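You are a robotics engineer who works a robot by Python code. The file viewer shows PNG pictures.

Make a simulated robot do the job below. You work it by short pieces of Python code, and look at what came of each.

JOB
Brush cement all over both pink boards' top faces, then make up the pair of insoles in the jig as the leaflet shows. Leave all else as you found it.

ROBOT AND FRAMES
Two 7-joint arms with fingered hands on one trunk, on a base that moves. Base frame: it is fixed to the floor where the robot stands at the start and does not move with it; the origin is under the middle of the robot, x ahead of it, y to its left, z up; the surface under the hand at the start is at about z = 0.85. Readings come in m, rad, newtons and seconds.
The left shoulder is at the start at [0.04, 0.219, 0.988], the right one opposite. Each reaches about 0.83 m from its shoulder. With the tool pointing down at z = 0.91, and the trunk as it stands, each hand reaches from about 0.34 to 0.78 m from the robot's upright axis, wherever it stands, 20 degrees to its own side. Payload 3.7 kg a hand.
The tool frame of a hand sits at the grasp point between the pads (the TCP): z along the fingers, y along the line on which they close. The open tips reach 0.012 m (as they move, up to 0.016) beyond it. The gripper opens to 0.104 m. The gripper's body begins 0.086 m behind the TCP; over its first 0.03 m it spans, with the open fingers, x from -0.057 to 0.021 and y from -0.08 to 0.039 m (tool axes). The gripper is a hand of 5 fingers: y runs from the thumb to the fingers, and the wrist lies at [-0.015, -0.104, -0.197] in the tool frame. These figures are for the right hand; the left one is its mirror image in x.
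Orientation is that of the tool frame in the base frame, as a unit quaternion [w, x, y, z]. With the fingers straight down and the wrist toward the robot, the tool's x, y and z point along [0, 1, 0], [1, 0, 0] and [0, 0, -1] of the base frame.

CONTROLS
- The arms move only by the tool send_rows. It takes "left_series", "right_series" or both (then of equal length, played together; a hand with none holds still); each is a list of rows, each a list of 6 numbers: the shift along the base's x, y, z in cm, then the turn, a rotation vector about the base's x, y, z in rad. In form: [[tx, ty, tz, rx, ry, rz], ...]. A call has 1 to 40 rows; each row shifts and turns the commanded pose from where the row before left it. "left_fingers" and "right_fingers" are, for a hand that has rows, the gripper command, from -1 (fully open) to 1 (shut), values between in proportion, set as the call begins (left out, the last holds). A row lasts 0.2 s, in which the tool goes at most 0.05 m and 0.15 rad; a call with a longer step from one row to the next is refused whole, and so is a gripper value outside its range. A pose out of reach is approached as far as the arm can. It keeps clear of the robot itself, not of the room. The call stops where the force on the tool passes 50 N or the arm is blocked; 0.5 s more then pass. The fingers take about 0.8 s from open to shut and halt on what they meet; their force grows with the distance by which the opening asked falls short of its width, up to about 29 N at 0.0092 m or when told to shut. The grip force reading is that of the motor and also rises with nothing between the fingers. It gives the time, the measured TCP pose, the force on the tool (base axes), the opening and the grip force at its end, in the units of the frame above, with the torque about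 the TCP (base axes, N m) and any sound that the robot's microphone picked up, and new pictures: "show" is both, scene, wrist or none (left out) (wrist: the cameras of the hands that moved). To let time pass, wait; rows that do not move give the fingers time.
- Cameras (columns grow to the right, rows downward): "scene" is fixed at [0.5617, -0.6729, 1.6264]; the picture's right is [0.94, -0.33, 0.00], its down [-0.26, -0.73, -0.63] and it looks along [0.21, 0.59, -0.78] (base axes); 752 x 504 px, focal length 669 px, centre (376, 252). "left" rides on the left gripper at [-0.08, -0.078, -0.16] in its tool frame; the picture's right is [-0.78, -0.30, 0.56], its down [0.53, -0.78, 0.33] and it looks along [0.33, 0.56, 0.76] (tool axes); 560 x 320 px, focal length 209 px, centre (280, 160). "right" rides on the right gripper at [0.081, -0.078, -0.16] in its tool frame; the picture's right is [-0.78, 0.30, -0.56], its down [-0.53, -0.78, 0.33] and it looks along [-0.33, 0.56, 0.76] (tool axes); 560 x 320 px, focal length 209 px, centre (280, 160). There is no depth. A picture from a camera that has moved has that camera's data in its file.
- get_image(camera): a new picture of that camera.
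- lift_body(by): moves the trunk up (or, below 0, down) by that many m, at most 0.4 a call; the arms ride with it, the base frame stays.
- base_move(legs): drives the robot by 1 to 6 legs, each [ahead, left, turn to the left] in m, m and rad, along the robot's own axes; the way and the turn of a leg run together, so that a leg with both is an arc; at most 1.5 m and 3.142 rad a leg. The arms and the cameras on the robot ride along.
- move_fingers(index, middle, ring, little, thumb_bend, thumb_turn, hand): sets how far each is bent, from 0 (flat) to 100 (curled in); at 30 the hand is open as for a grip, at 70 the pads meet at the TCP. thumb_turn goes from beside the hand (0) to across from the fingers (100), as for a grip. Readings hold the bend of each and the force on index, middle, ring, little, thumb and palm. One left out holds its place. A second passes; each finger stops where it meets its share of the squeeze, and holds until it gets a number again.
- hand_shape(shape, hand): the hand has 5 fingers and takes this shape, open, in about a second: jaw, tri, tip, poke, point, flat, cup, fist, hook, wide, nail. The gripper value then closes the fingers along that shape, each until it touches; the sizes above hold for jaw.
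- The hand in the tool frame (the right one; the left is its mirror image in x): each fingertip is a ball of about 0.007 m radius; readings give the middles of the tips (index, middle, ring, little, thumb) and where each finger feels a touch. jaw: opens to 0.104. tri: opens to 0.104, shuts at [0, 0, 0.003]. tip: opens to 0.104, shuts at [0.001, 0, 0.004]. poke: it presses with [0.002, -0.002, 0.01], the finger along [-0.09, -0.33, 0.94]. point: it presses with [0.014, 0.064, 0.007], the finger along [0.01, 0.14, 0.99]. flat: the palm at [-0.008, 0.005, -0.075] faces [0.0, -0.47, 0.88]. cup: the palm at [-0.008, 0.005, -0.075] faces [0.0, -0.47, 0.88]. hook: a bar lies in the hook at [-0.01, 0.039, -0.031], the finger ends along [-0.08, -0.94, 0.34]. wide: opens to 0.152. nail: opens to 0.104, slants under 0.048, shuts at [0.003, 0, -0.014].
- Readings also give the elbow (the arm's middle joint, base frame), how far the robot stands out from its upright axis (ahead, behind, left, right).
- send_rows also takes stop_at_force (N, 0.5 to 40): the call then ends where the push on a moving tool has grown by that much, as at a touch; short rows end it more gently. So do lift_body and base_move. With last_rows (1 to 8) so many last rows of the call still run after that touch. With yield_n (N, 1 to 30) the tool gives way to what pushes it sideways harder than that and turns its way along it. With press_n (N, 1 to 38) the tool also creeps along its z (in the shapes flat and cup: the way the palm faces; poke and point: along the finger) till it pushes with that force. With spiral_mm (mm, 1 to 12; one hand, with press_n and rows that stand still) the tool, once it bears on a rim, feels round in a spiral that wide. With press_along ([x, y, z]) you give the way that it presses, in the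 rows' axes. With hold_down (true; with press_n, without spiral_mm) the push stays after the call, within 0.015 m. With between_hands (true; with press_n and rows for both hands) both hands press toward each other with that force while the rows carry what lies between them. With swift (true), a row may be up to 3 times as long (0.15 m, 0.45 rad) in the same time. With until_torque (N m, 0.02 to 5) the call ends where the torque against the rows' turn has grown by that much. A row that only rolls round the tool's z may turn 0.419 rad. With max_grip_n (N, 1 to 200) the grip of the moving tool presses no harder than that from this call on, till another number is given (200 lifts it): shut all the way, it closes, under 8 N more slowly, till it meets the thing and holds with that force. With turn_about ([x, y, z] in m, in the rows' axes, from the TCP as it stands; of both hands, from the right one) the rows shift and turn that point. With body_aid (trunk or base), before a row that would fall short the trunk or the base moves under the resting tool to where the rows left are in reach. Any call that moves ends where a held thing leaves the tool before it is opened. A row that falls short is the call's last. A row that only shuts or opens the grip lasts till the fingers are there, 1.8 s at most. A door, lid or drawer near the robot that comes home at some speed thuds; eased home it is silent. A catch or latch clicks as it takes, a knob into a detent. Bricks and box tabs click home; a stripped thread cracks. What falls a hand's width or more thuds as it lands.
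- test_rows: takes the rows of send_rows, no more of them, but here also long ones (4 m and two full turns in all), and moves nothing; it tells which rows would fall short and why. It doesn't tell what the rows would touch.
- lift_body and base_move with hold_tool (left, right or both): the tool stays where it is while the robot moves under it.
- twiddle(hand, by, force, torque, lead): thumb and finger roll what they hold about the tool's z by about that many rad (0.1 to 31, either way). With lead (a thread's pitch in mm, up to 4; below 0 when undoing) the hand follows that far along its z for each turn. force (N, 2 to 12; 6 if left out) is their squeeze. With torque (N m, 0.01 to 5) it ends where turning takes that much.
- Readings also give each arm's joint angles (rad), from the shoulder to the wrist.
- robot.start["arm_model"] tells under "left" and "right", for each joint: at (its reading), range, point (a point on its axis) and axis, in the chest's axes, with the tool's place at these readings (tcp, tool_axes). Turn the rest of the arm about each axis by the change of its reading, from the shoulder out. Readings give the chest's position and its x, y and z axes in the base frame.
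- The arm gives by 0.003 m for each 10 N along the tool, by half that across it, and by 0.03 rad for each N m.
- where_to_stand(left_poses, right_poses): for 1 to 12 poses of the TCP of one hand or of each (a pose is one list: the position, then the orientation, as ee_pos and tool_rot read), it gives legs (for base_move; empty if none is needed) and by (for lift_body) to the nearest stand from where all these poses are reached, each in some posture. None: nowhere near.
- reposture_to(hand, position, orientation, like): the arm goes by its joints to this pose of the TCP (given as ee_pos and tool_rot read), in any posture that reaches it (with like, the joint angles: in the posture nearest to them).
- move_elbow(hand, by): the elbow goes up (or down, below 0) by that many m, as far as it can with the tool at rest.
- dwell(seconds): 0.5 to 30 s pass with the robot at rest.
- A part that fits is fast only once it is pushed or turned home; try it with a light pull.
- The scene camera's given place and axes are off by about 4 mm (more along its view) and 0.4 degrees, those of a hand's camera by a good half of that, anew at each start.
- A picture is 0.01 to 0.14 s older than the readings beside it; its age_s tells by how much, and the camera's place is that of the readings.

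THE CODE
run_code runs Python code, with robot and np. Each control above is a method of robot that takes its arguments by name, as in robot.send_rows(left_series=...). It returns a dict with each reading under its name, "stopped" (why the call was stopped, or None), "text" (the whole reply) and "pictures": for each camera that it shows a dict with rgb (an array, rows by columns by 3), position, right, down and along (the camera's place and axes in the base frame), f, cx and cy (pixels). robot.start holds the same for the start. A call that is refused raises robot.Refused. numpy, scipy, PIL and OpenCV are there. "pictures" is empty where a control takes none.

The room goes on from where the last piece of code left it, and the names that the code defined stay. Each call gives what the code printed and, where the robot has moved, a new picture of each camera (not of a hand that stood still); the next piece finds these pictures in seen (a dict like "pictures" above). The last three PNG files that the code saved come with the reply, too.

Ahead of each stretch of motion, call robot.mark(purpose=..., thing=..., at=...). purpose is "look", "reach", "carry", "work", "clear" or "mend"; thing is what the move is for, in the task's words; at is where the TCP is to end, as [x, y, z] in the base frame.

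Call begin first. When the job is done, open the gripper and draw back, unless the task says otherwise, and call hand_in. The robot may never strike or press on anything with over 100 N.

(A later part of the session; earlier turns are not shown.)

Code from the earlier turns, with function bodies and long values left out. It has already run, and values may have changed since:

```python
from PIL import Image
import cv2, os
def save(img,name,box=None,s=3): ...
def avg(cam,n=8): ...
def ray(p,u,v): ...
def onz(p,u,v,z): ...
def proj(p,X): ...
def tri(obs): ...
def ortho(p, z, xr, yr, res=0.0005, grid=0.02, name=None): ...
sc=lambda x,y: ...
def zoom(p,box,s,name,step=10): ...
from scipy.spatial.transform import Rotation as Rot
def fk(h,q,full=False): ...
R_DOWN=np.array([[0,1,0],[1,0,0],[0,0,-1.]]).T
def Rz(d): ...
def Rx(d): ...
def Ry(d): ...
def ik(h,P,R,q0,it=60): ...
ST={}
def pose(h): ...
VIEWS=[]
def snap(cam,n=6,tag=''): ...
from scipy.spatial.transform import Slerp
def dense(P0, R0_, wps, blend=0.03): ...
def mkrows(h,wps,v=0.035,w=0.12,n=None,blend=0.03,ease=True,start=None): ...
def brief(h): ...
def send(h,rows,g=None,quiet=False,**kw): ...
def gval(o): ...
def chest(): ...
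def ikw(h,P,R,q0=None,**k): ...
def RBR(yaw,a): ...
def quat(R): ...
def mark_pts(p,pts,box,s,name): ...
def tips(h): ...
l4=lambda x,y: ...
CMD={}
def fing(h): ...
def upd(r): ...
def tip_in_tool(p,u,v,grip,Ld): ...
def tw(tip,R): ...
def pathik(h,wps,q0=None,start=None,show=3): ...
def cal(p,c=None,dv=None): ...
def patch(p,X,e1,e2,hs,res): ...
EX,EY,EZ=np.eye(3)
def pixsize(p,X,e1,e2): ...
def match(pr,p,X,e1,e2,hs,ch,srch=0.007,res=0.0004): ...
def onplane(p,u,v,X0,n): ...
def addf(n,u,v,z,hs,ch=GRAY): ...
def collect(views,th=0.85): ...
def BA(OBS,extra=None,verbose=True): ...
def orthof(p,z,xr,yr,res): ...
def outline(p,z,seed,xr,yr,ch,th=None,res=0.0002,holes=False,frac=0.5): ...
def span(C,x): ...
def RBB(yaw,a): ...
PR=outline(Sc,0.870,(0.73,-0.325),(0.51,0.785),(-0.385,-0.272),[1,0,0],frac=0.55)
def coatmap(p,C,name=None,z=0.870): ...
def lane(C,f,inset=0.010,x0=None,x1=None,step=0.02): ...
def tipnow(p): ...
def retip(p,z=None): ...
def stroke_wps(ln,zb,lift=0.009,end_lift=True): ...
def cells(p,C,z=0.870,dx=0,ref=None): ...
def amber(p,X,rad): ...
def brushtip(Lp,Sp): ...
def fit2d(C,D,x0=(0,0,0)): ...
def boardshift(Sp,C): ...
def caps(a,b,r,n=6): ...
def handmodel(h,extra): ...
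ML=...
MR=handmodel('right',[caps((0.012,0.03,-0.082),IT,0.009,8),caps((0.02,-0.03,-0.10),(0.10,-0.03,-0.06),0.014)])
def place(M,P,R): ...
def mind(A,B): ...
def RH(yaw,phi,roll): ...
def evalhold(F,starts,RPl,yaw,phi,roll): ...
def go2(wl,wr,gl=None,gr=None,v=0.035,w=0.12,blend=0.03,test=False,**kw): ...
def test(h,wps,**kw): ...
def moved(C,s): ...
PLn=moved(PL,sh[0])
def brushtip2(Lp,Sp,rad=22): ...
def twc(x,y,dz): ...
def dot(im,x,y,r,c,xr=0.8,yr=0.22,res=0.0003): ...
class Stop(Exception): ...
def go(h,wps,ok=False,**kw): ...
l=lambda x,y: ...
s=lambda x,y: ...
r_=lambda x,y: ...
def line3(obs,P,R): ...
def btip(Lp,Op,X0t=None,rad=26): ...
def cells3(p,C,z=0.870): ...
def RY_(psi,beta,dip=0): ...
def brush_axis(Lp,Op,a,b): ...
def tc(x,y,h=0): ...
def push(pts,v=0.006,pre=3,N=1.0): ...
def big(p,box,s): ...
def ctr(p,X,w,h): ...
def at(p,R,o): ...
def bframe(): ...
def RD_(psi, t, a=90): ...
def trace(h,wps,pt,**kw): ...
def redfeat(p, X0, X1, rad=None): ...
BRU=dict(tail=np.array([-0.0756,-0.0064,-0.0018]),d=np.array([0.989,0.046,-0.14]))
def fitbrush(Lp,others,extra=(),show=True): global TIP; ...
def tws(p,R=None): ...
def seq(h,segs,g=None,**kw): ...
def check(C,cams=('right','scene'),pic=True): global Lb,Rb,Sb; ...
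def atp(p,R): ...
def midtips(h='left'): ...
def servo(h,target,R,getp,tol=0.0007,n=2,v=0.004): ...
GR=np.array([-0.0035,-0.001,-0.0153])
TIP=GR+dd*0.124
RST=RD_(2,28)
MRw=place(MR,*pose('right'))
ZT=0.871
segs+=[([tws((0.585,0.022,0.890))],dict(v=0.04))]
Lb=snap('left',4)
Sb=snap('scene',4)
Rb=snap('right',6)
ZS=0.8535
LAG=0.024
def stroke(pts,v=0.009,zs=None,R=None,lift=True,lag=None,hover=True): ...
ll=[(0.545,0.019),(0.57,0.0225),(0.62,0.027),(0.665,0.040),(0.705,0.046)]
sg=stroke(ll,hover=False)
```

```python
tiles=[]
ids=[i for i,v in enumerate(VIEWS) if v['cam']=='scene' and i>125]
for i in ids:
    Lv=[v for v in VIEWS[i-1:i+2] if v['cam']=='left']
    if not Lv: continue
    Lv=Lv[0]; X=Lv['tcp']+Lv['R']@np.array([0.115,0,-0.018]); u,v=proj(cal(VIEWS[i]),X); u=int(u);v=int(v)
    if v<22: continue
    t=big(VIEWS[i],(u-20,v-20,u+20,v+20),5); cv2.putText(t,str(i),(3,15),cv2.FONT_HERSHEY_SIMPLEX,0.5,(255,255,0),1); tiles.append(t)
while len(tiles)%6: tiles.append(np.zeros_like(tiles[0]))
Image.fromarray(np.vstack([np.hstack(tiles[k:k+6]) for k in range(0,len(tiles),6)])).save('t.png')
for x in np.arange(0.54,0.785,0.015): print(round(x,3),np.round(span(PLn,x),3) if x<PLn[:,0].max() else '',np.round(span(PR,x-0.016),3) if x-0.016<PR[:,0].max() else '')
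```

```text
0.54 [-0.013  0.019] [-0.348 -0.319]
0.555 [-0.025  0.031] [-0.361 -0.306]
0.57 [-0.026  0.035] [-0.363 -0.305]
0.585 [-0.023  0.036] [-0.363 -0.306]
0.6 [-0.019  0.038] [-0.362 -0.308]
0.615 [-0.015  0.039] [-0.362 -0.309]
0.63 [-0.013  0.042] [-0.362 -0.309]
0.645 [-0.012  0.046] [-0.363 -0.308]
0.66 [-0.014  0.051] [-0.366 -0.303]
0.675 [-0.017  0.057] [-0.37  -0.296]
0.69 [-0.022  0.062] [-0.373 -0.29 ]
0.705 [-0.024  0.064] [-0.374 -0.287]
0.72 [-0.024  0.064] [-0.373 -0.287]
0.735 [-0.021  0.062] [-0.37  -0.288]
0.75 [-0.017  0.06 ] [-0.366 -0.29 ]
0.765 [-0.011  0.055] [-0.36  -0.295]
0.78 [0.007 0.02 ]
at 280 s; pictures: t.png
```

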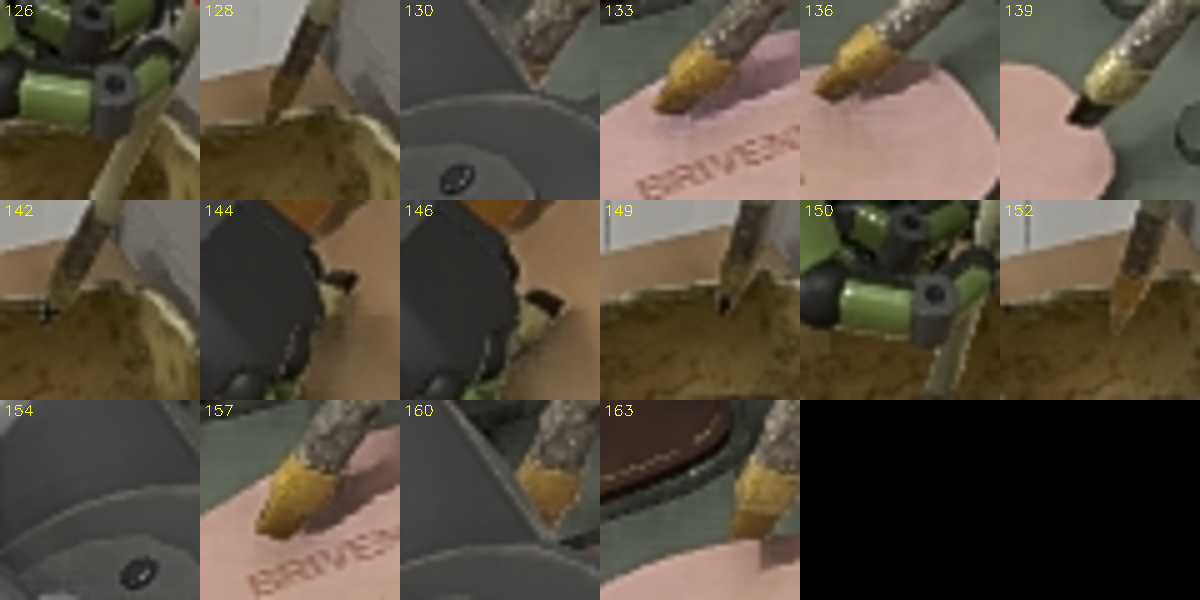

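```python
TIP0=np.array([0.1211,0.0003,-0.007])
LA=[(0.560,0.011),(0.62,0.017),(0.665,0.028),(0.71,0.033),(0.766,0.028)]
LB_=[(0.563,-0.001),(0.62,0.007),(0.665,0.014),(0.71,0.019),(0.768,0.016)]
sg=stroke(LA,v=0.011); print(min(mind(place(ML,*w_),MRw) for s_,o in sg+stroke(LB_) for w_ in s_))
r=seq('left',sg); print(ST['left_touch']); check(PLn,pic=False); zoom(Sb,(300,150,400,240),6,'z3.png')
```

```text
0.03738834680395259
t287.4 stop: None left P[0.8339 0.0182 0.9961] F[-0.4  0.2  0. ] open 0.0077 grip 14.1 ff[12.8, 0.0, 0.1, 0.1, 12.8, 0.0] q[ 1.38  0.95 -1.38  1.42  2.39 -0.62  0.97]
[[-0.004, 0.006, -0.0146], None, None, None, [-0.0014, -0.0085, -0.0144]]
obs [('left', 0.0255), ('scene', 0.0255), ('scene', 0.1945)] res [ 0.4  0.1  0.1  0.1 -0.2  0.6] 
tail [-0.0888 -0.0137 -0.0248] d [0.9831 0.1617 0.086 ] TIP [ 0.1206  0.0208 -0.0065] world [0.791  0.0277 0.8817]
[[0.077   nan 0.058 0.079   nan 0.058]
 [0.08  0.084 0.057 0.084 0.086 0.058]
 [0.058 0.089 0.079 0.06  0.094 0.083]
 [0.073   nan 0.1   0.076   nan 0.106]
 [0.059   nan 0.103 0.058   nan 0.029]
 [0.088   nan 0.105 0.023   nan 0.026]
 [0.06    nan 0.263 0.026   nan 0.028]]
right P[ 0.4667 -0.0383  0.9012] F[-0.3 -0.7  4. ] open 0.1437 grip 2.3 ff[4.1, 0.1, 0.0, 0.0, 0.0, 0.0] q[ 1.88 -0.1  -1.61  1.91  1.67 -1.49  1.61]
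at 287 s; pictures: scene, left, z3.png
```

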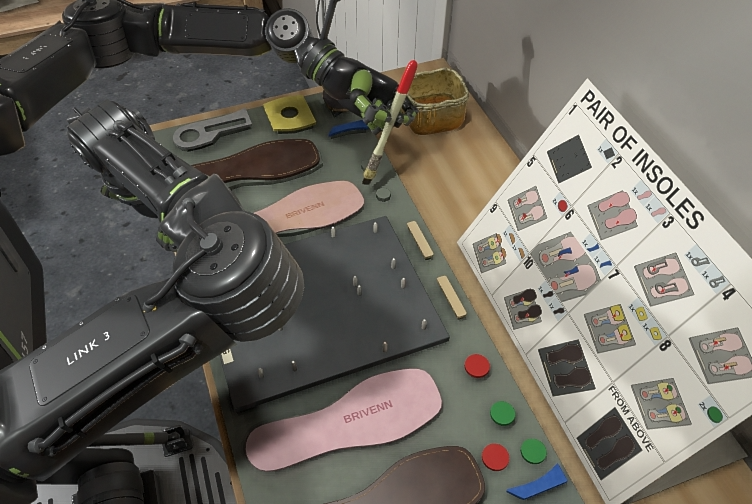

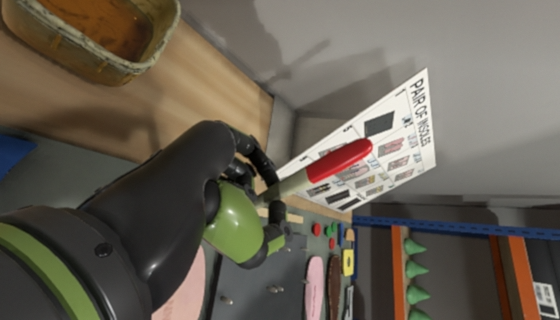

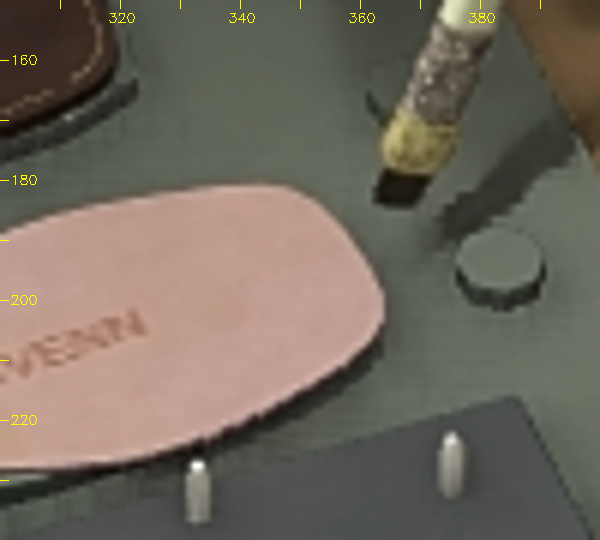

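```python
RDIP=Rz(45)@Ry(-3)@Rx(-76)@R_DOWN
def dip(then=None):
    P_,R_=CMD['left']; T_=P_+R_@TIP
    robot.mark(purpose='work',thing='dip the brush in the cement',at=list(map(float,tw((0.961,0.175,0.870),RDIP)[0])))
    mid=np.array([0.5*(T_[0]+0.92),0.5*(T_[1]+0.15),0.94]); Rm=Slerp([0,1],Rot.from_matrix([R_,RDIP]))([0.5])[0].as_matrix()
    wd=[tw(mid,Rm),tw((0.925,0.155,0.948),RDIP),tw((0.961,0.175,0.938),RDIP),tw((0.961,0.175,0.870),RDIP)]
    tr=trace('left',wd,TIP,blend=0.015); bad=(tr[:,0]>0.905)&(tr[:,1]>0.115)&(tr[:,2]<0.928)&(np.hypot(tr[:,0]-0.961,tr[:,1]-0.175)>0.015)
    assert not bad.any(),tr[bad]
    go('left',wd,v=0.03,blend=0.015,post=1)
def todip_out(tipxy,R):
    return [tw((0.961,0.175,0.940),RDIP),tw((0.88,0.125,0.945),Slerp([0,1],Rot.from_matrix([RDIP,R]))([0.35])[0].as_matrix()),tw((tipxy[0]+0.06,tipxy[1]+0.01,0.915),R),tw((tipxy[0],tipxy[1],0.888),R)]
dip(); P_,R_=pose('left'); print(P_+R_@TIP)
wd=todip_out((0.57,0.01),RST); tr=trace('left',wd,TIP,blend=0.015); print(np.round(tr[:8],3).tolist())
robot.mark(purpose='carry',thing='brush to the left pink board',at=list(map(float,wd[-1][0])))
r=go('left',wd,blend=0.015); print(ST['left_touch']); check(PLn,pic=False); zoom(Rb,(270,20,430,150),6,'z2.png'); coatmap(Rb,PLn,'c.png')
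```

```text
t290.6 stop: None left P[0.9645 0.1287 0.9845] F[0.  0.7 0.3] open 0.0078 grip 14.0 ff[13.8, 0.0, 0.0, 0.1, 13.9, 0.1] q[ 1.36  0.86 -1.42  1.32  0.23 -0.35  2.62]
[0.9591 0.1732 0.8704]
[[0.961, 0.175, 0.89], [0.961, 0.175, 0.924], [0.943, 0.164, 0.941], [0.914, 0.146, 0.942], [0.885, 0.128, 0.944], [0.851, 0.112, 0.941], [0.816, 0.097, 0.936], [0.781, 0.081, 0.931]]
t294.4 stop: None left P[ 0.6109 -0.0002  1.0033] F[ 0.1  0.8 -1. ] open 0.0074 grip 14.0 ff[12.2, 0.1, 0.0, 0.1, 12.3, 0.1] q[ 1.67  1.53 -1.75  2.34  2.04 -0.32  1.43]
[[-0.0042, 0.0059, -0.014], None, None, None, [-0.0039, -0.0077, -0.0162]]
obs [('left', 0.0255), ('scene', 0.0255), ('right', 0.1945)] res [ 0.5  0.9  0.8 -1.5 -0.7  0.5] 
tail [-0.0864  0.0025 -0.0262] d [0.9931 0.0158 0.116 ] TIP [ 0.1251  0.0058 -0.0015] world [0.5525 0.0039 0.8926]
[[0.235   nan 0.055 0.08    nan 0.057]
 [0.216 0.083 0.058 0.083 0.086 0.058]
 [0.056 0.09  0.099 0.058 0.093 0.082]
 [0.074   nan 0.099 0.076   nan 0.105]
 [0.063   nan 0.108 0.069   nan 0.031]
 [0.088   nan 0.412 0.02    nan 0.019]
 [0.062   nan 0.314 0.027   nan 0.028]]
right P[ 0.4667 -0.0388  0.9016] F[-0.5  0.6  2.8] open 0.1431 grip 2.1 ff[3.7, 0.1, 0.1, 0.0, 0.0, 0.1] q[ 1.88 -0.1  -1.6   1.9   1.68 -1.5   1.6 ]
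at 294 s; pictures: scene, left, z2.png, c.png
```

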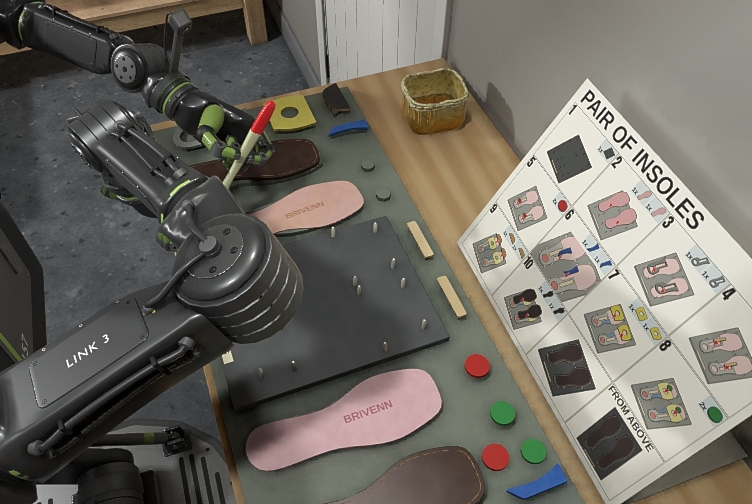

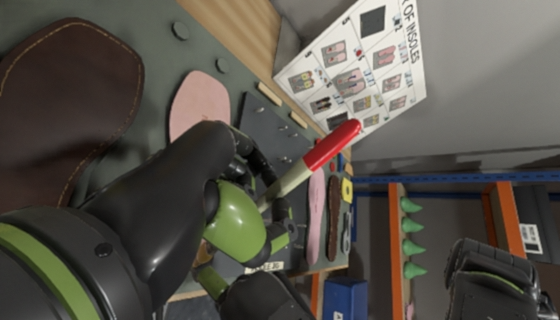

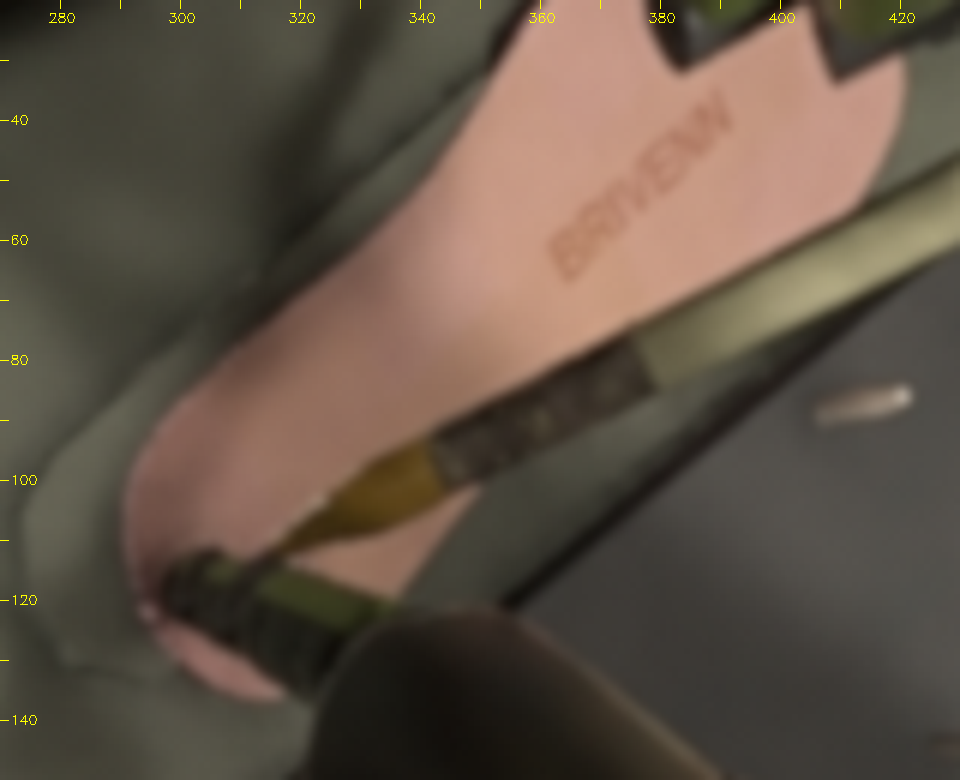

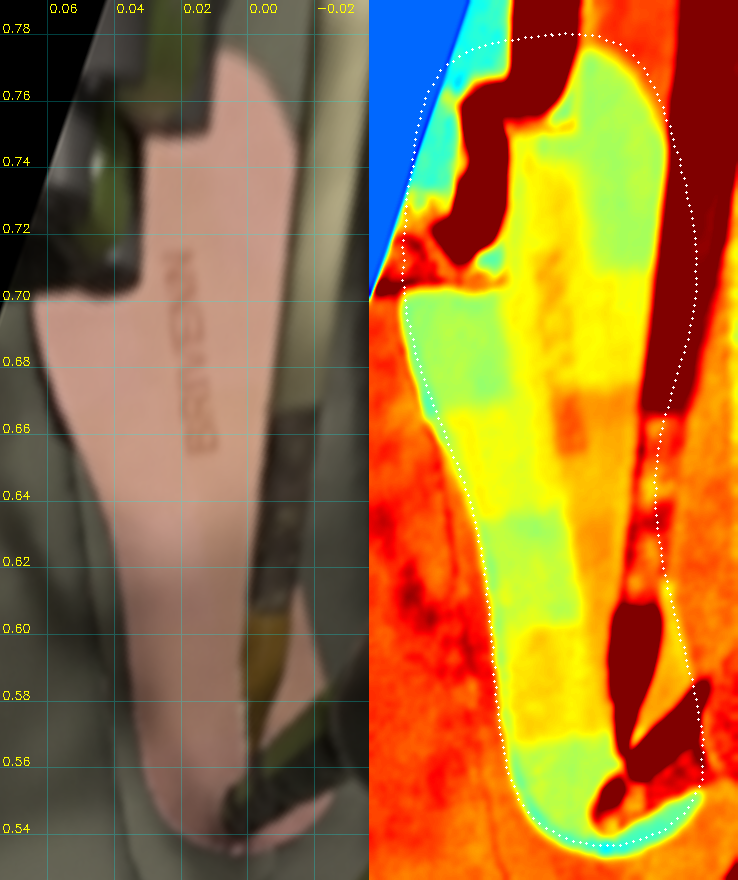

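```python
from scipy.interpolate import PchipInterpolator as PC
def setR0(t=28):
    global TIP0,R0S
    TIP0=np.array([np.hypot(TIP[0]-GR[0],TIP[1]-GR[1])+GR[0],0.0,TIP[2]])
    xb=(TIP0-GR)/np.linalg.norm(TIP0-GR); yb=np.array([0,1,0.])-xb*xb[1]; yb/=np.linalg.norm(yb); B=np.stack([xb,yb,np.cross(xb,yb)],1)
    R0S=Ry(t)@Rx(-90)@R_DOWN@B.T
ZS=0.855; LAG=0.017; YL=(-16,18)
def lane2(pts,v=0.014,lift=True,pre=True,hov=0.893,first=None):
    pts=np.array(pts); f=PC(pts[:,0],pts[:,1]) if len(pts)>2 else (lambda x:np.interp(x,pts[:,0],pts[:,1]))
    xa,xb=pts[0,0],pts[-1,0]; xs=np.linspace(xa,xb,max(2,int((xb-xa)/0.015)+1))
    def ya(x):
        a,b=max(xa,x-0.015),min(xb,x+0.02); return float(np.clip(np.degrees(np.arctan2(f(b)-f(a),b-a)),*YL))
    def N(x,ds,z):
        p=ya(x); s=Rz(p)@EX; R=Rz(p)@R0S; return (np.array([x,float(f(x)),z])+s*ds-R@TIP0,R)
    segs=[]
    if pre: segs.append((([N(xa,0.0,hov+0.002)] if first is None else first)+[N(xa,-0.022,ZT+0.013)],dict(v=0.04,blend=0.012)))
    segs.append((([N(xa,-0.019,ZT+0.007),N(xa,LAG+0.001,ZS)] if pre else [])+[N(x,LAG,ZS) for x in xs[1:]],dict(v=v,w=0.09,blend=0.005,ease=not lift and not pre)))
    if lift: segs.append(([N(xb,-0.002,ZT+0.001),N(xb,-0.008,hov)],dict(v=0.018,blend=0.005,ease=False)))
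    return segs
def clr(sg): 
    M=place(MR,*pose('right')); return min(mind(place(ML,*w_),M) for s_,o in sg for w_ in s_), min(min(place(ML,*w_)[:,2]-ML[:,3]) for s_,o in sg for w_ in s_)
TIP=np.array([0.123,0.006,-0.0025]); setR0()
L2=[(0.575,0.013),(0.62,0.019),(0.665,0.028),(0.705,0.034)]
sg=lane2(L2,lift=False); print(clr(sg))
robot.mark(purpose='work',thing='brush cement on the left pink board',at=list(map(float,sg[-1][0][-1][0])))
r=seq('left',sg); print(ST['left_touch']); check(PLn,pic=False)
ortho(cal(Sb),0.868,(0.66,0.79),(-0.03,0.07),0.00015,0.01,'o2.png'); ortho(cal(Rb),0.868,(0.66,0.79),(-0.03,0.07),0.00015,0.01,'o.png')
```

```text
(np.float64(0.04462625422841304), np.float64(0.9031237250640435))
t298.0 stop: None left P[0.7812 0.0275 0.9616] F[-0.1  0.9  1.4] open 0.0073 grip 13.9 ff[12.8, 0.0, 0.1, 0.0, 13.0, 0.0] q[ 1.38  1.14 -1.51  1.72  2.3  -0.39  1.03]
[[-0.0035, 0.0053, -0.0152], None, None, None, [-0.003, -0.009, -0.0158]]
obs [('left', 0.0255), ('scene', 0.0255), ('scene', 0.1945), ('right', 0.1945)] res [ 1.8 -1.7 -0.5 -0.4 -0.9  1.8 -2.3  0.9] 
tail [-0.0896  0.014  -0.0339] d [ 0.9717 -0.1509  0.1819] TIP [ 0.1174 -0.0181  0.0049] world [0.7098 0.0245 0.8667]
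[[0.075   nan 0.055 0.079   nan 0.056]
 [0.08  0.118 0.056 0.392 0.094 0.057]
 [0.057 0.12  0.077 0.059 0.126 0.082]
 [0.073   nan 0.1   0.076   nan 0.104]
 [0.062   nan 0.102 0.059   nan 0.023]
 [0.112   nan 0.103 0.024   nan 0.028]
 [0.061   nan 0.251 0.026   nan 0.027]]
right P[ 0.4671 -0.0384  0.9014] F[-1.   0.1  3.8] open 0.1431 grip 1.8 ff[4.0, 0.1, 0.1, 0.0, 0.1, 0.0] q[ 1.88 -0.1  -1.61  1.91  1.67 -1.49  1.61]
at 298 s; pictures: scene, left, o2.png, o.png
```

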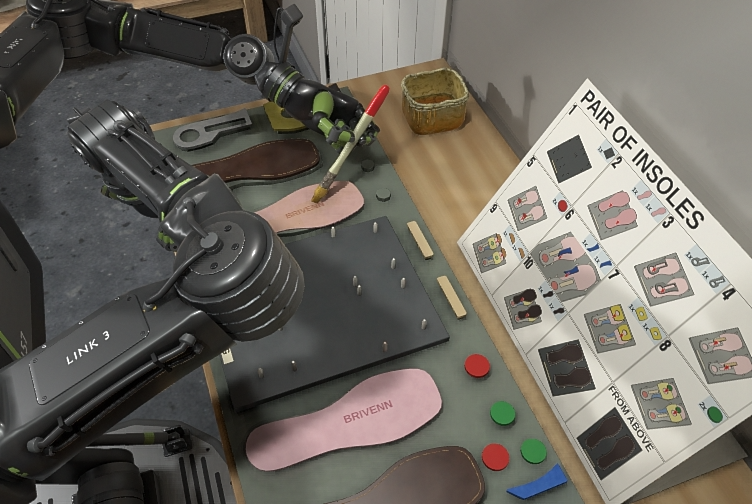

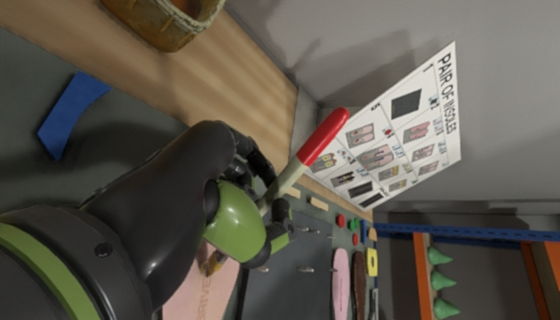

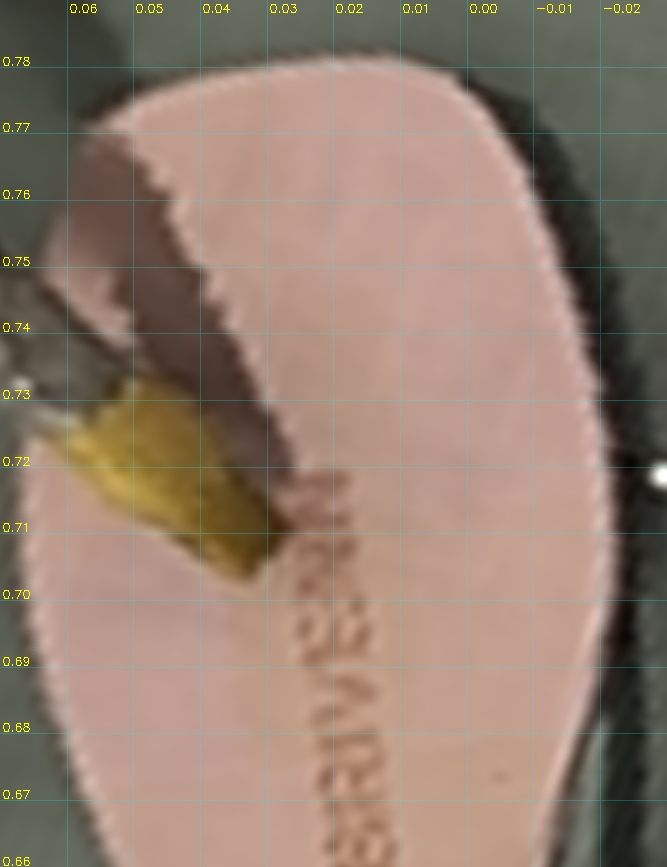

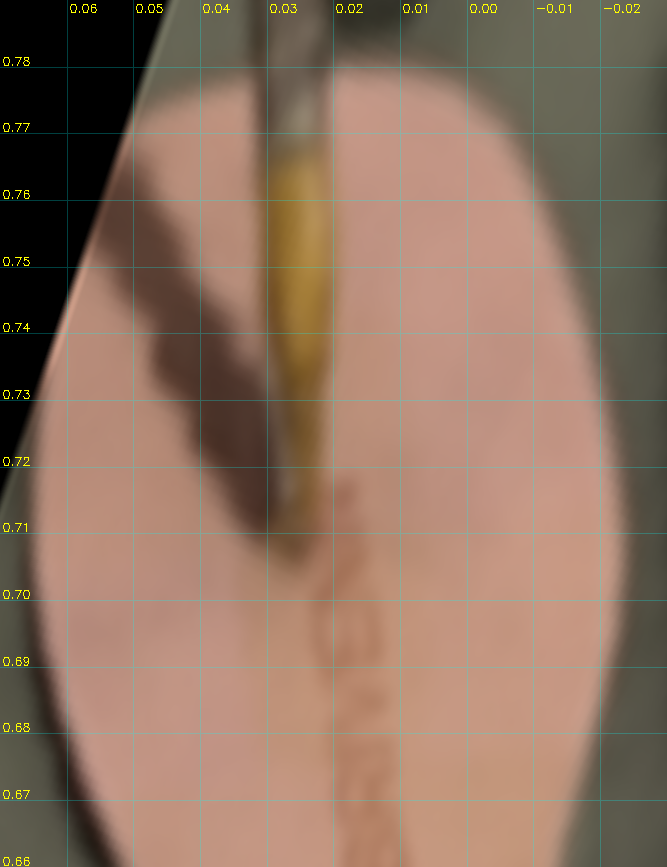

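```python
SIDE=0.007; LAG=0.012
def lane2(pts,v=0.014,lift=True,pre=True,hov=0.893,first=None):
    pts=np.array(pts); f=PC(pts[:,0],pts[:,1]) if len(pts)>2 else (lambda x:np.interp(x,pts[:,0],pts[:,1]))
    xa,xb=pts[0,0],pts[-1,0]; xs=np.linspace(xa,xb,max(2,int((xb-xa)/0.012)+1))
    def ya(x):
        a,b=max(xa,x-0.015),min(xb,x+0.02); return float(np.clip(np.degrees(np.arctan2(f(b)-f(a),b-a)),*YL))
    def N(x,ds,z,side=0):
        p=ya(x); R=Rz(p)@R0S; return (np.array([x,float(f(x)),z])+Rz(p)@np.array([ds,side,0])-R@TIP0,R)
    segs=[]
    if pre: segs.append((([N(xa,0.0,hov+0.002)] if first is None else first)+[N(xa,-0.022,ZT+0.013)],dict(v=0.04,blend=0.012)))
    segs.append((([N(xa,-0.019,ZT+0.006),N(xa,LAG+0.002,ZS,SIDE)] if pre else [])+[N(x,LAG,ZS,SIDE) for x in xs[1:]],dict(v=v,w=0.09,blend=0.005,ease=not lift and not pre)))
    if lift: segs.append(([N(xb,-0.004,ZT+0.001,SIDE/2),N(xb,-0.010,hov)],dict(v=0.018,blend=0.005,ease=False)))
    return segs
def edge(C,side,inset,x0,x1,step=0.015):
    out=[]
    for x in np.linspace(x0,x1,max(3,int((x1-x0)/step)+1)):
        a,b=span(C,x); ys=np.linspace(a,b,200); d=np.array([np.hypot(C[:,0]-x,C[:,1]-y).min() for y in ys]); ok=ys[d>=min(inset,d.max()*0.9)]
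        out.append((x,ok.max() if side>0 else ok.min()))
    return out
def wet(p):
    P_,R_=pose('left'); c=cal(p); u=proj(c,P_+R_@(TIP-BRU['d']*0.006)); x,y=int(u[0]),int(u[1]); w=c['rgb'][max(0,y-2):y+3,max(0,x-2):x+3].reshape(-1,3)
    return np.round(w[np.argsort(w.sum(1))[:6]].mean(0)) if len(w) else None
PLs=PLn+[0.0005,0.0015]
EL=edge(PLs,1,0.007,0.549,0.768); print(np.round(EL,3).tolist())
r=seq('left',lane2([(0.711,0.0275),(0.774,0.027)],pre=False)); check(PLs,pic=False); print(wet(Sb)); setR0()
sg=lane2(EL); print(clr(sg))
```

```text
[[0.549, 0.02], [0.565, 0.027], [0.58, 0.03], [0.596, 0.031], [0.612, 0.033], [0.627, 0.035], [0.643, 0.039], [0.659, 0.044], [0.674, 0.05], [0.69, 0.055], [0.705, 0.058], [0.721, 0.058], [0.737, 0.056], [0.752, 0.054], [0.768, 0.044]]
t300.0 stop: stopped in row 9 (left hand): the held thing left the tool; the commanded pose is now the measured one left P[0.8363 0.0146 0.9716] F[-0.2  0.1 -0.1] open 0.0003 grip 13.7 ff[0.0, 0.1, 0.1, 0.0, 0.0, 0.0] q[ 1.37  0.91 -1.4   1.33  2.46 -0.69  0.79]
Traceback (most recent call last):
  File "code122", line 26, in <module>
    r=seq('left',lane2([(0.711,0.0275),(0.774,0.027)],pre=False)); check(PLs,pic=False); print(wet(Sb)); setR0()
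  File "code104", line 11, in seq
    if r['stopped']: CMD[h]=None; raise Stop(r['stopped'])
                                  ^^^^^^^^^^^^^^^^^^^^^^^^
Stop: stopped in row 9 (left hand): the held thing left the tool; the commanded pose is now the measured one
at 300 s; pictures: scene, left
```

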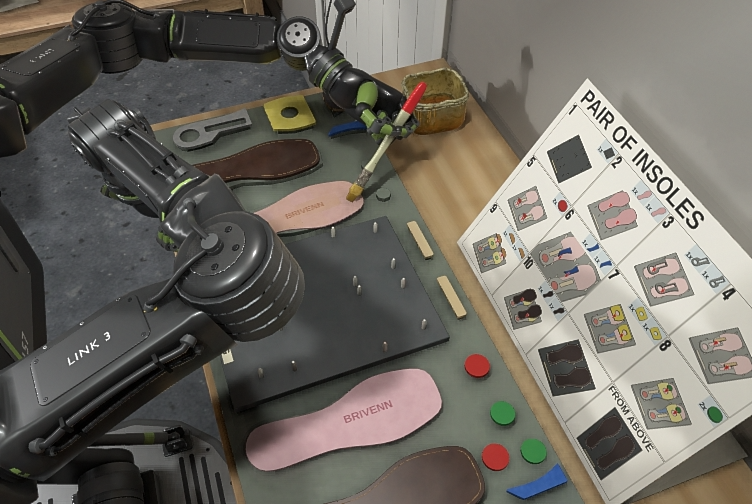

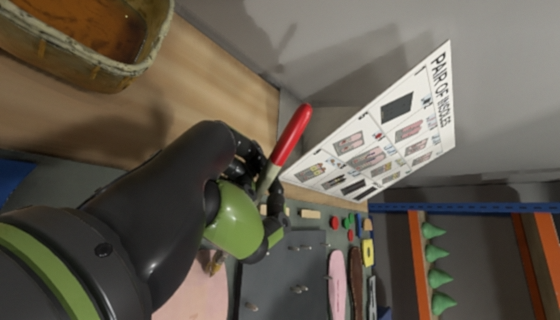

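```python
Lb=snap('left',8); Sb=snap('scene',8); Rb=snap('right',8)
print(ST['left_touch'],ST['left_fingertips'],ST['left_bend'])
zoom(Sb,(325,70,445,215),8,'z3.png'); zoom(Lb,(180,90,340,290),5,'z.png'); zoom(Rb,(370,0,560,110),6,'z2.png')
```

```text
None [[-0.0055, 0.0019, -0.0159], [0.0083, -0.0017, -0.0589], [0.0256, -0.0037, -0.0647], [0.0371, -0.0051, -0.0706], [-0.0028, -0.0075, -0.0173]] [77.0, 100.0, 100.0, 100.0, 100.0, 100.0]
at 300 s; pictures: z3.png, z.png, z2.png
```

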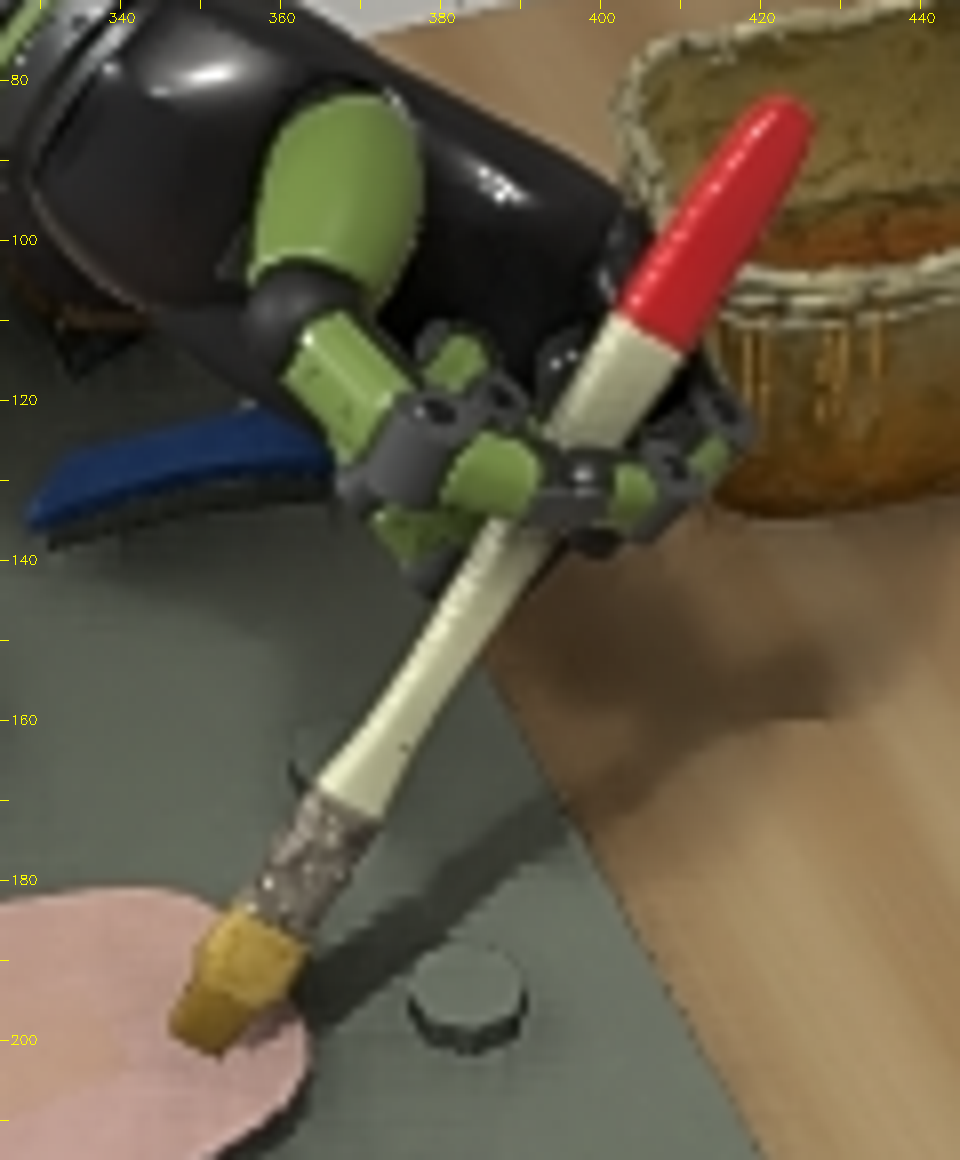

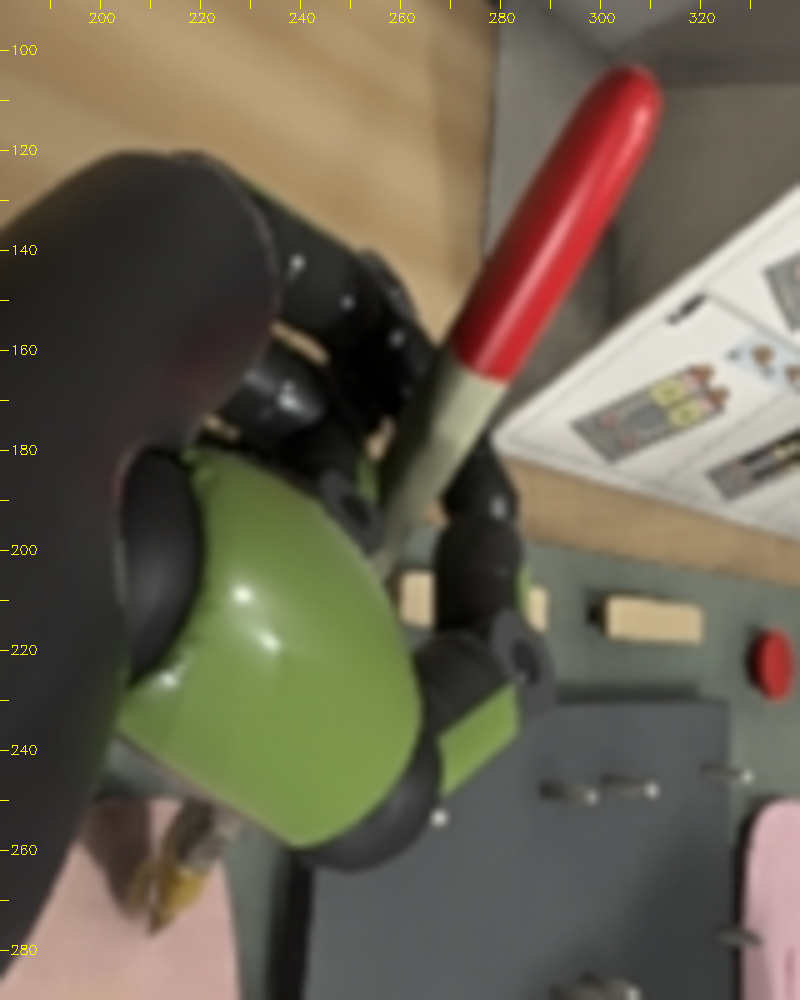

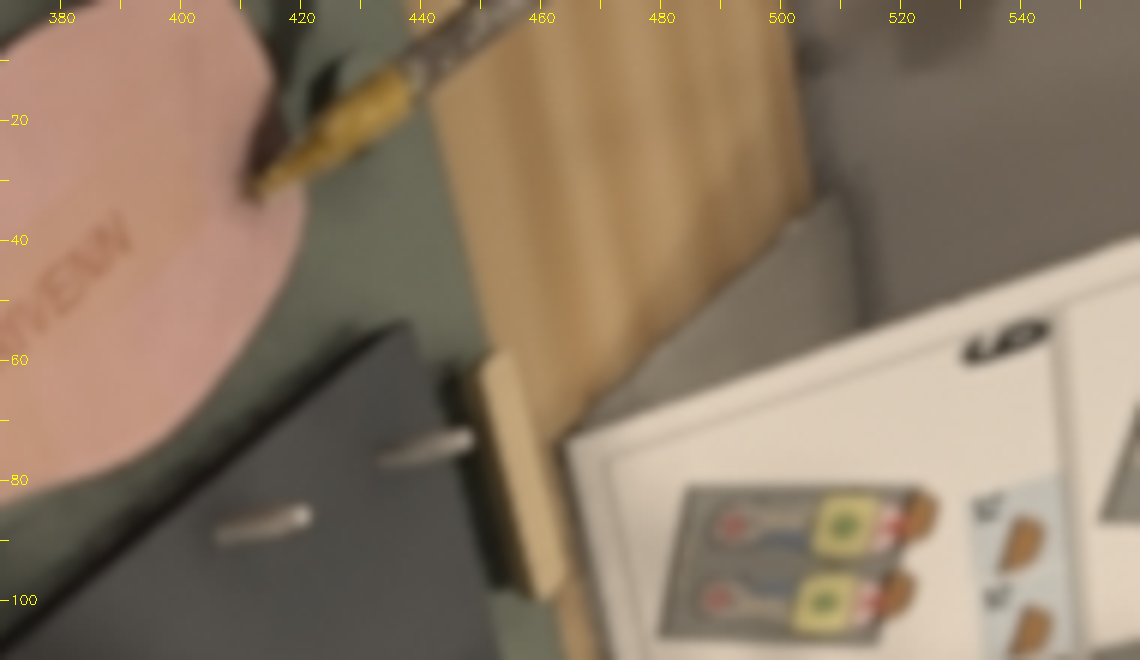

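```python
Lc,Sc_,Rc=cal(Lb),cal(Sb),cal(Rb)
T_,res=tri([(Lc,308,103.5),(Sc_,424,82.5)]); print('tail',T_,res)
A1,res=tri([(Lc,276,162.5),(Sc_,406,111.5)]); print('red',A1,res)
F2,res=tri([(Rc,437.5,12.5),(Sc_,359,186.5)]); print('ferrule end',F2,res)
Tp,res=tri([(Rc,411.5,32),(Sc_,349.3,200.3),(Lc,210.5,275)]); print('tip',Tp,res)
BD=(Tp-T_)/np.linalg.norm(Tp-T_); print(BD,np.linalg.norm(Tp-T_),np.linalg.norm(F2-Tp))
P_,R_=pose('left'); print('in left tool',R_.T@(T_-P_),R_.T@BD)
print(ML.round(3).tolist())
print(MR.round(3).tolist())
```

```text
tail [0.8926 0.0613 1.0253] [array([ 0. , -0.1]), array([-0.,  0.])]
red [0.8602 0.0484 0.99  ] [array([ 0.5, -1.2]), array([-0.6,  0.3])]
ferrule end [0.7763 0.0174 0.8936] [array([-0.9,  1.3]), array([ 0.2, -0.9])]
tip [0.7559 0.0113 0.8728] [array([ 1.4, -0.1]), array([-1.2,  0.5]), array([-0.7, -1.3])]
[-0.6483 -0.2368 -0.7236] 0.21080573234651043 0.02973778767555336
in left tool [-0.0691  0.0236 -0.0539] [ 0.9167 -0.2253  0.33  ]
[[-0.008, 0.027, -0.085, 0.016], [-0.008, 0.016, -0.092, 0.016], [-0.008, 0.004, -0.1, 0.016], [-0.008, -0.007, -0.107, 0.016], [-0.008, -0.019, -0.115, 0.016], [-0.008, -0.03, -0.122, 0.016], [0.016, 0.027, -0.085, 0.016], [0.016, 0.016, -0.092, 0.016], [0.016, 0.004, -0.1, 0.016], [0.016, -0.007, -0.107, 0.016], [0.016, -0.019, -0.115, 0.016], [0.016, -0.03, -0.122, 0.016], [0.042, 0.027, -0.085, 0.016], [0.042, 0.016, -0.092, 0.016], [0.042, 0.004, -0.1, 0.016], [0.042, -0.007, -0.107, 0.016], [0.042, -0.019, -0.115, 0.016], [0.042, -0.03, -0.122, 0.016], [0.011, 0.028, -0.08, 0.011], [0.011, 0.027, -0.069, 0.011], [0.011, 0.026, -0.058, 0.011], [0.011, 0.024, -0.048, 0.011], [0.011, 0.023, -0.037, 0.011], [0.011, 0.022, -0.026, 0.011], [0.029, 0.028, -0.08, 0.011], [0.029, 0.027, -0.069, 0.011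], [0.029, 0.026, -0.058, 0.011], [0.029, 0.024, -0.048, 0.011], [0.029, 0.023, -0.037, 0.011], [0.029, 0.022, -0.026, 0.011], [0.046, 0.028, -0.08, 0.011], [0.046, 0.027, -0.069, 0.011], [0.046, 0.026, -0.058, 0.011], [0.046, 0.024, -0.048, 0.011], [0.046, 0.023, -0.037, 0.011], [0.046, 0.022, -0.026, 0.011], [0.011, 0.022, -0.026, 0.01], [0.011, 0.007, -0.033, 0.01], [0.011, -0.008, -0.04, 0.01], [0.029, 0.022, -0.026, 0.01], [0.029, 0.007, -0.033, 0.01], [0.029, -0.008, -0.04, 0.01], [0.046, 0.022, -0.026, 0.01], [0.046, 0.007, -0.033, 0.01], [0.046, -0.008, -0.04, 0.01], [0.015, -0.04, -0.125, 0.04], [0.015, -0.057, -0.143, 0.04], [0.015, -0.075, -0.16, 0.04], [0.015, -0.104, -0.197, 0.055], [-0.081, -0.078, -0.16, 0.024], [-0.05, -0.09, -0.17, 0.024], [-0.01, 0.03, -0.08, 0.011], [-0.009, 0.032, -0.071, 0.011], [-0.008, 0.035, -0.062, 0.011], [-0.007, 0.037, -0.053, 0.011], [-0.006, 0.04, -0.044, 0.011], [-0.005, 0.042, -0.035, 0.011], [-0.005, 0.042, -0.035, 0.009], [-0.005, 0.036, -0.031, 0.009], [-0.005, 0.029, -0.026, 0.009], [-0.004, 0.023, -0.022, 0.009], [-0.004, 0.016, -0.017, 0.009], [-0.004, 0.01, -0.013, 0.009], [-0.01, -0.04, -0.09, 0.016], [-0.008, -0.04, -0.075, 0.016], [-0.007, -0.04, -0.06, 0.016], [-0.005, -0.04, -0.045, 0.016], [-0.004, -0.04, -0.03, 0.016], [-0.002, -0.04, -0.015, 0.016], [-0.002, -0.04, -0.015, 0.01], [-0.002, -0.035, -0.015, 0.01], [-0.002, -0.03, -0.015, 0.01], [-0.002, -0.024, -0.014, 0.01], [-0.002, -0.019, -0.014, 0.01], [-0.002, -0.014, -0.014, 0.01]]
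[[0.008, 0.027, -0.085, 0.016], [0.008, 0.016, -0.092, 0.016], [0.008, 0.004, -0.1, 0.016], [0.008, -0.007, -0.107, 0.016], [0.008, -0.019, -0.115, 0.016], [0.008, -0.03, -0.122, 0.016], [-0.016, 0.027, -0.085, 0.016], [-0.016, 0.016, -0.092, 0.016], [-0.016, 0.004, -0.1, 0.016], [-0.016, -0.007, -0.107, 0.016], [-0.016, -0.019, -0.115, 0.016], [-0.016, -0.03, -0.122, 0.016], [-0.042, 0.027, -0.085, 0.016], [-0.042, 0.016, -0.092, 0.016], [-0.042, 0.004, -0.1, 0.016], [-0.042, -0.007, -0.107, 0.016], [-0.042, -0.019, -0.115, 0.016], [-0.042, -0.03, -0.122, 0.016], [-0.011, 0.028, -0.08, 0.011], [-0.011, 0.027, -0.069, 0.011], [-0.011, 0.026, -0.058, 0.011], [-0.011, 0.024, -0.048, 0.011], [-0.011, 0.023, -0.037, 0.011], [-0.011, 0.022, -0.026, 0.011], [-0.029, 0.028, -0.08, 0.011], [-0.029, 0.027, -0.069, 0.011], [-0.029, 0.026, -0.058, 0.011], [-0.029, 0.024, -0.048, 0.011], [-0.029, 0.023, -0.037, 0.011], [-0.029, 0.022, -0.026, 0.011], [-0.046, 0.028, -0.08, 0.011], [-0.046, 0.027, -0.069, 0.011], [-0.046, 0.026, -0.058, 0.011], [-0.046, 0.024, -0.048, 0.011], [-0.046, 0.023, -0.037, 0.011], [-0.046, 0.022, -0.026, 0.011], [-0.011, 0.022, -0.026, 0.01], [-0.011, 0.007, -0.033, 0.01], [-0.011, -0.008, -0.04, 0.01], [-0.029, 0.022, -0.026, 0.01], [-0.029, 0.007, -0.033, 0.01], [-0.029, -0.008, -0.04, 0.01], [-0.046, 0.022, -0.026, 0.01], [-0.046, 0.007, -0.033, 0.01], [-0.046, -0.008, -0.04, 0.01], [-0.015, -0.04, -0.125, 0.04], [-0.015, -0.057, -0.143, 0.04], [-0.015, -0.075, -0.16, 0.04], [-0.015, -0.104, -0.197, 0.055], [0.081, -0.078, -0.16, 0.024], [0.05, -0.09, -0.17, 0.024], [0.012, 0.03, -0.082, 0.009], [0.012, 0.039, -0.073, 0.009], [0.012, 0.047, -0.064, 0.009], [0.012, 0.056, -0.055, 0.009], [0.011, 0.065, -0.046, 0.009], [0.011, 0.074, -0.037, 0.009], [0.011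, 0.082, -0.028, 0.009], [0.011, 0.091, -0.019, 0.009], [0.02, -0.03, -0.1, 0.014], [0.036, -0.03, -0.092, 0.014], [0.052, -0.03, -0.084, 0.014], [0.068, -0.03, -0.076, 0.014], [0.084, -0.03, -0.068, 0.014], [0.1, -0.03, -0.06, 0.014]]
at 300 s; pictures: none, as the robot has not moved
```

```python
e1=np.cross(EZ,-BD); e1/=np.linalg.norm(e1)   # horizontal, to the left of the brush
e2=np.cross(BD,e1); print(e1,e2)
def widthang(c,X,a,b):
    v=c['position']-X; th=np.degrees(np.arctan2(v@e2,v@e1))
    pts=[]
    for u in (a,b):
        d=ray(c,*u); d=d[1] if isinstance(d,tuple) else d; nn=v-BD*(v@BD); t=((X-c['position'])@nn)/(d@nn); pts.append(c['position']+d*t)
    w=pts[1]-pts[0]; w-=BD*(w@BD); return round(th,1),round(np.linalg.norm(w)*1000,1)
print('scene red',widthang(Sc_,A1,(402,109.5),(410.5,114)),'left red',widthang(Lc,A1,(271,160.5),(281.5,165.5)))
print('scene fer',widthang(Sc_,F2,(355.3,183.5),(362.8,188.5)),'right fer',widthang(Rc,F2,(434.5,9),(440,16.5)))
FG=Tp-BD*0.046
def capsule(a,b,r,n=6): return np.c_[np.linspace(a,b,n),np.full(n,r)]
def handmodel(sg,op):
    M=[MR[:18],MR[24:36],MR[39:51]]
    for x in (0.006,-0.011):
        M+=[capsule((x,0.03,-0.082),(x,0.03+op*0.6,-0.04),0.01),capsule((x,0.03+op*0.6,-0.04),(x,op/2+0.007,0.004),0.008)]
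    M+=[capsule((0.008,-0.035,-0.095),(0.003,-0.035-op*0.4,-0.04),0.015),capsule((0.003,-0.035-op*0.4,-0.04),(0,-op/2-0.008,0.003),0.009)]
    M=np.vstack(M); M[:,0]*=sg; return M
MT=handmodel(1,0.03); MLw=place(ML,*pose('left'))
for roll in (-30,-15,0,15):
    y=np.cos(np.radians(roll))*e1+np.sin(np.radians(roll))*e2; Rr=np.stack([BD,y,np.cross(BD,y)],1); Pr=FG-Rr@[-0.001,0,0.003]
    q,e,mg,el=ikw('right',Pr,Rr,it=80); W_=place(MT,Pr,Rr); k=np.argsort(W_[:,2]-W_[:,3])[:3]
    print(roll,np.round(Rr[:,2],2),'e%.3f mg%.2f'%(e,mg),np.round(q,2),np.round(el,2),'clear %.3f'%mind(W_,MLw),np.round(W_[k],3).tolist(),np.round(Pr+Rr@[0.081,-0.078,-0.16],3))
```

```text
[-0.3431  0.9393  0.    ] [ 0.6797  0.2483 -0.6902]
scene red (np.float64(-125.0), np.float64(14.1)) left red (np.float64(-30.2), np.float64(9.0))
scene fer (np.float64(-124.9), np.float64(13.8)) right fer (np.float64(-67.0), np.float64(12.0))
-30 [ 0.42  0.68 -0.6 ] e0.000 mg0.54 [ 1.58  0.14 -1.88  1.04  0.05  0.72  0.64] [ 0.58 -0.39  1.07] clear 0.004 [[0.8, 0.006, 0.897, 0.009], [0.799, -0.003, 0.9, 0.009], [0.714, -0.163, 0.917, 0.024]] [ 0.714 -0.163  0.917]
-15 [ 0.57  0.48 -0.67] e0.000 mg0.46 [ 1.81  0.11 -2.11  1.27  0.2   0.36  0.68] [ 0.57 -0.38  1.14] clear 0.006 [[0.797, 0.003, 0.901, 0.009], [0.771, 0.04, 0.904, 0.008], [0.794, -0.006, 0.906, 0.009]] [ 0.68  -0.142  0.941]
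0 [ 0.68  0.25 -0.69] e0.000 mg0.55 [ 1.61  0.15 -1.69  1.39  1.49 -0.49 -0.88] [ 0.58 -0.39  1.08] clear 0.007 [[0.774, 0.041, 0.9, 0.008], [0.793, 0.0, 0.905, 0.009], [0.767, 0.044, 0.906, 0.008]] [ 0.649 -0.111  0.959]
15 [ 0.75 -0.   -0.67] e0.000 mg0.45 [ 1.61  0.05 -1.63  1.41  1.07 -0.78 -0.48] [ 0.58 -0.36  1.08] clear 0.005 [[0.779, 0.042, 0.896, 0.008], [0.771, 0.047, 0.901, 0.008], [0.764, 0.052, 0.906, 0.008]] [ 0.623 -0.072  0.969]
at 300 s; pictures: none, as the robot has not moved
```

```python
FG=Tp-BD*0.043
def rfer(roll,lean):
    y=np.cos(np.radians(roll))*e1+np.sin(np.radians(roll))*e2; Rr=np.stack([BD,y,np.cross(BD,y)],1)@Ry(lean); return FG-Rr@[-0.001,0,0.003],Rr
for roll,lean in((25,0),(25,-10),(25,10),(20,-12)):
    Pr,Rr=rfer(roll,lean); q,e,mg,el=ikw('right',Pr,Rr,it=80); W_=place(MT,Pr,Rr)
    print(roll,lean,np.round(Rr[:,2],2),'e%.3f mg%.2f'%(e,mg),np.round(q,2),'clear %.3f'%mind(W_,MLw),'low %.3f'%(W_[:,2]-W_[:,3]).min(),np.round(Pr+Rr@[0.081,-0.078,-0.16],3))
```

```text
25 0 [ 0.76 -0.17 -0.63] e0.000 mg0.35 [ 1.61 -0.05 -1.62  1.37  0.94 -0.98 -0.37] clear 0.001 low 0.884 [ 0.608 -0.044  0.969]
25 -10 [ 0.86 -0.13 -0.49] e0.000 mg0.39 [ 1.58 -0.01 -1.67  1.49  0.69 -0.96 -0.27] clear 0.010 low 0.883 [ 0.604 -0.054  0.939]
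25 10 [ 0.64 -0.21 -0.74] e0.000 mg0.30 [ 1.63 -0.1  -1.58  1.22  1.17 -1.03 -0.48] clear -0.008 low 0.885 [ 0.619 -0.035  0.998]
20 -12 [ 0.87 -0.04 -0.48] e0.000 mg0.45 [ 1.58  0.04 -1.7   1.53  0.66 -0.84 -0.24] clear 0.013 low 0.884 [ 0.609 -0.068  0.932]
at 300 s; pictures: none, as the robot has not moved
```

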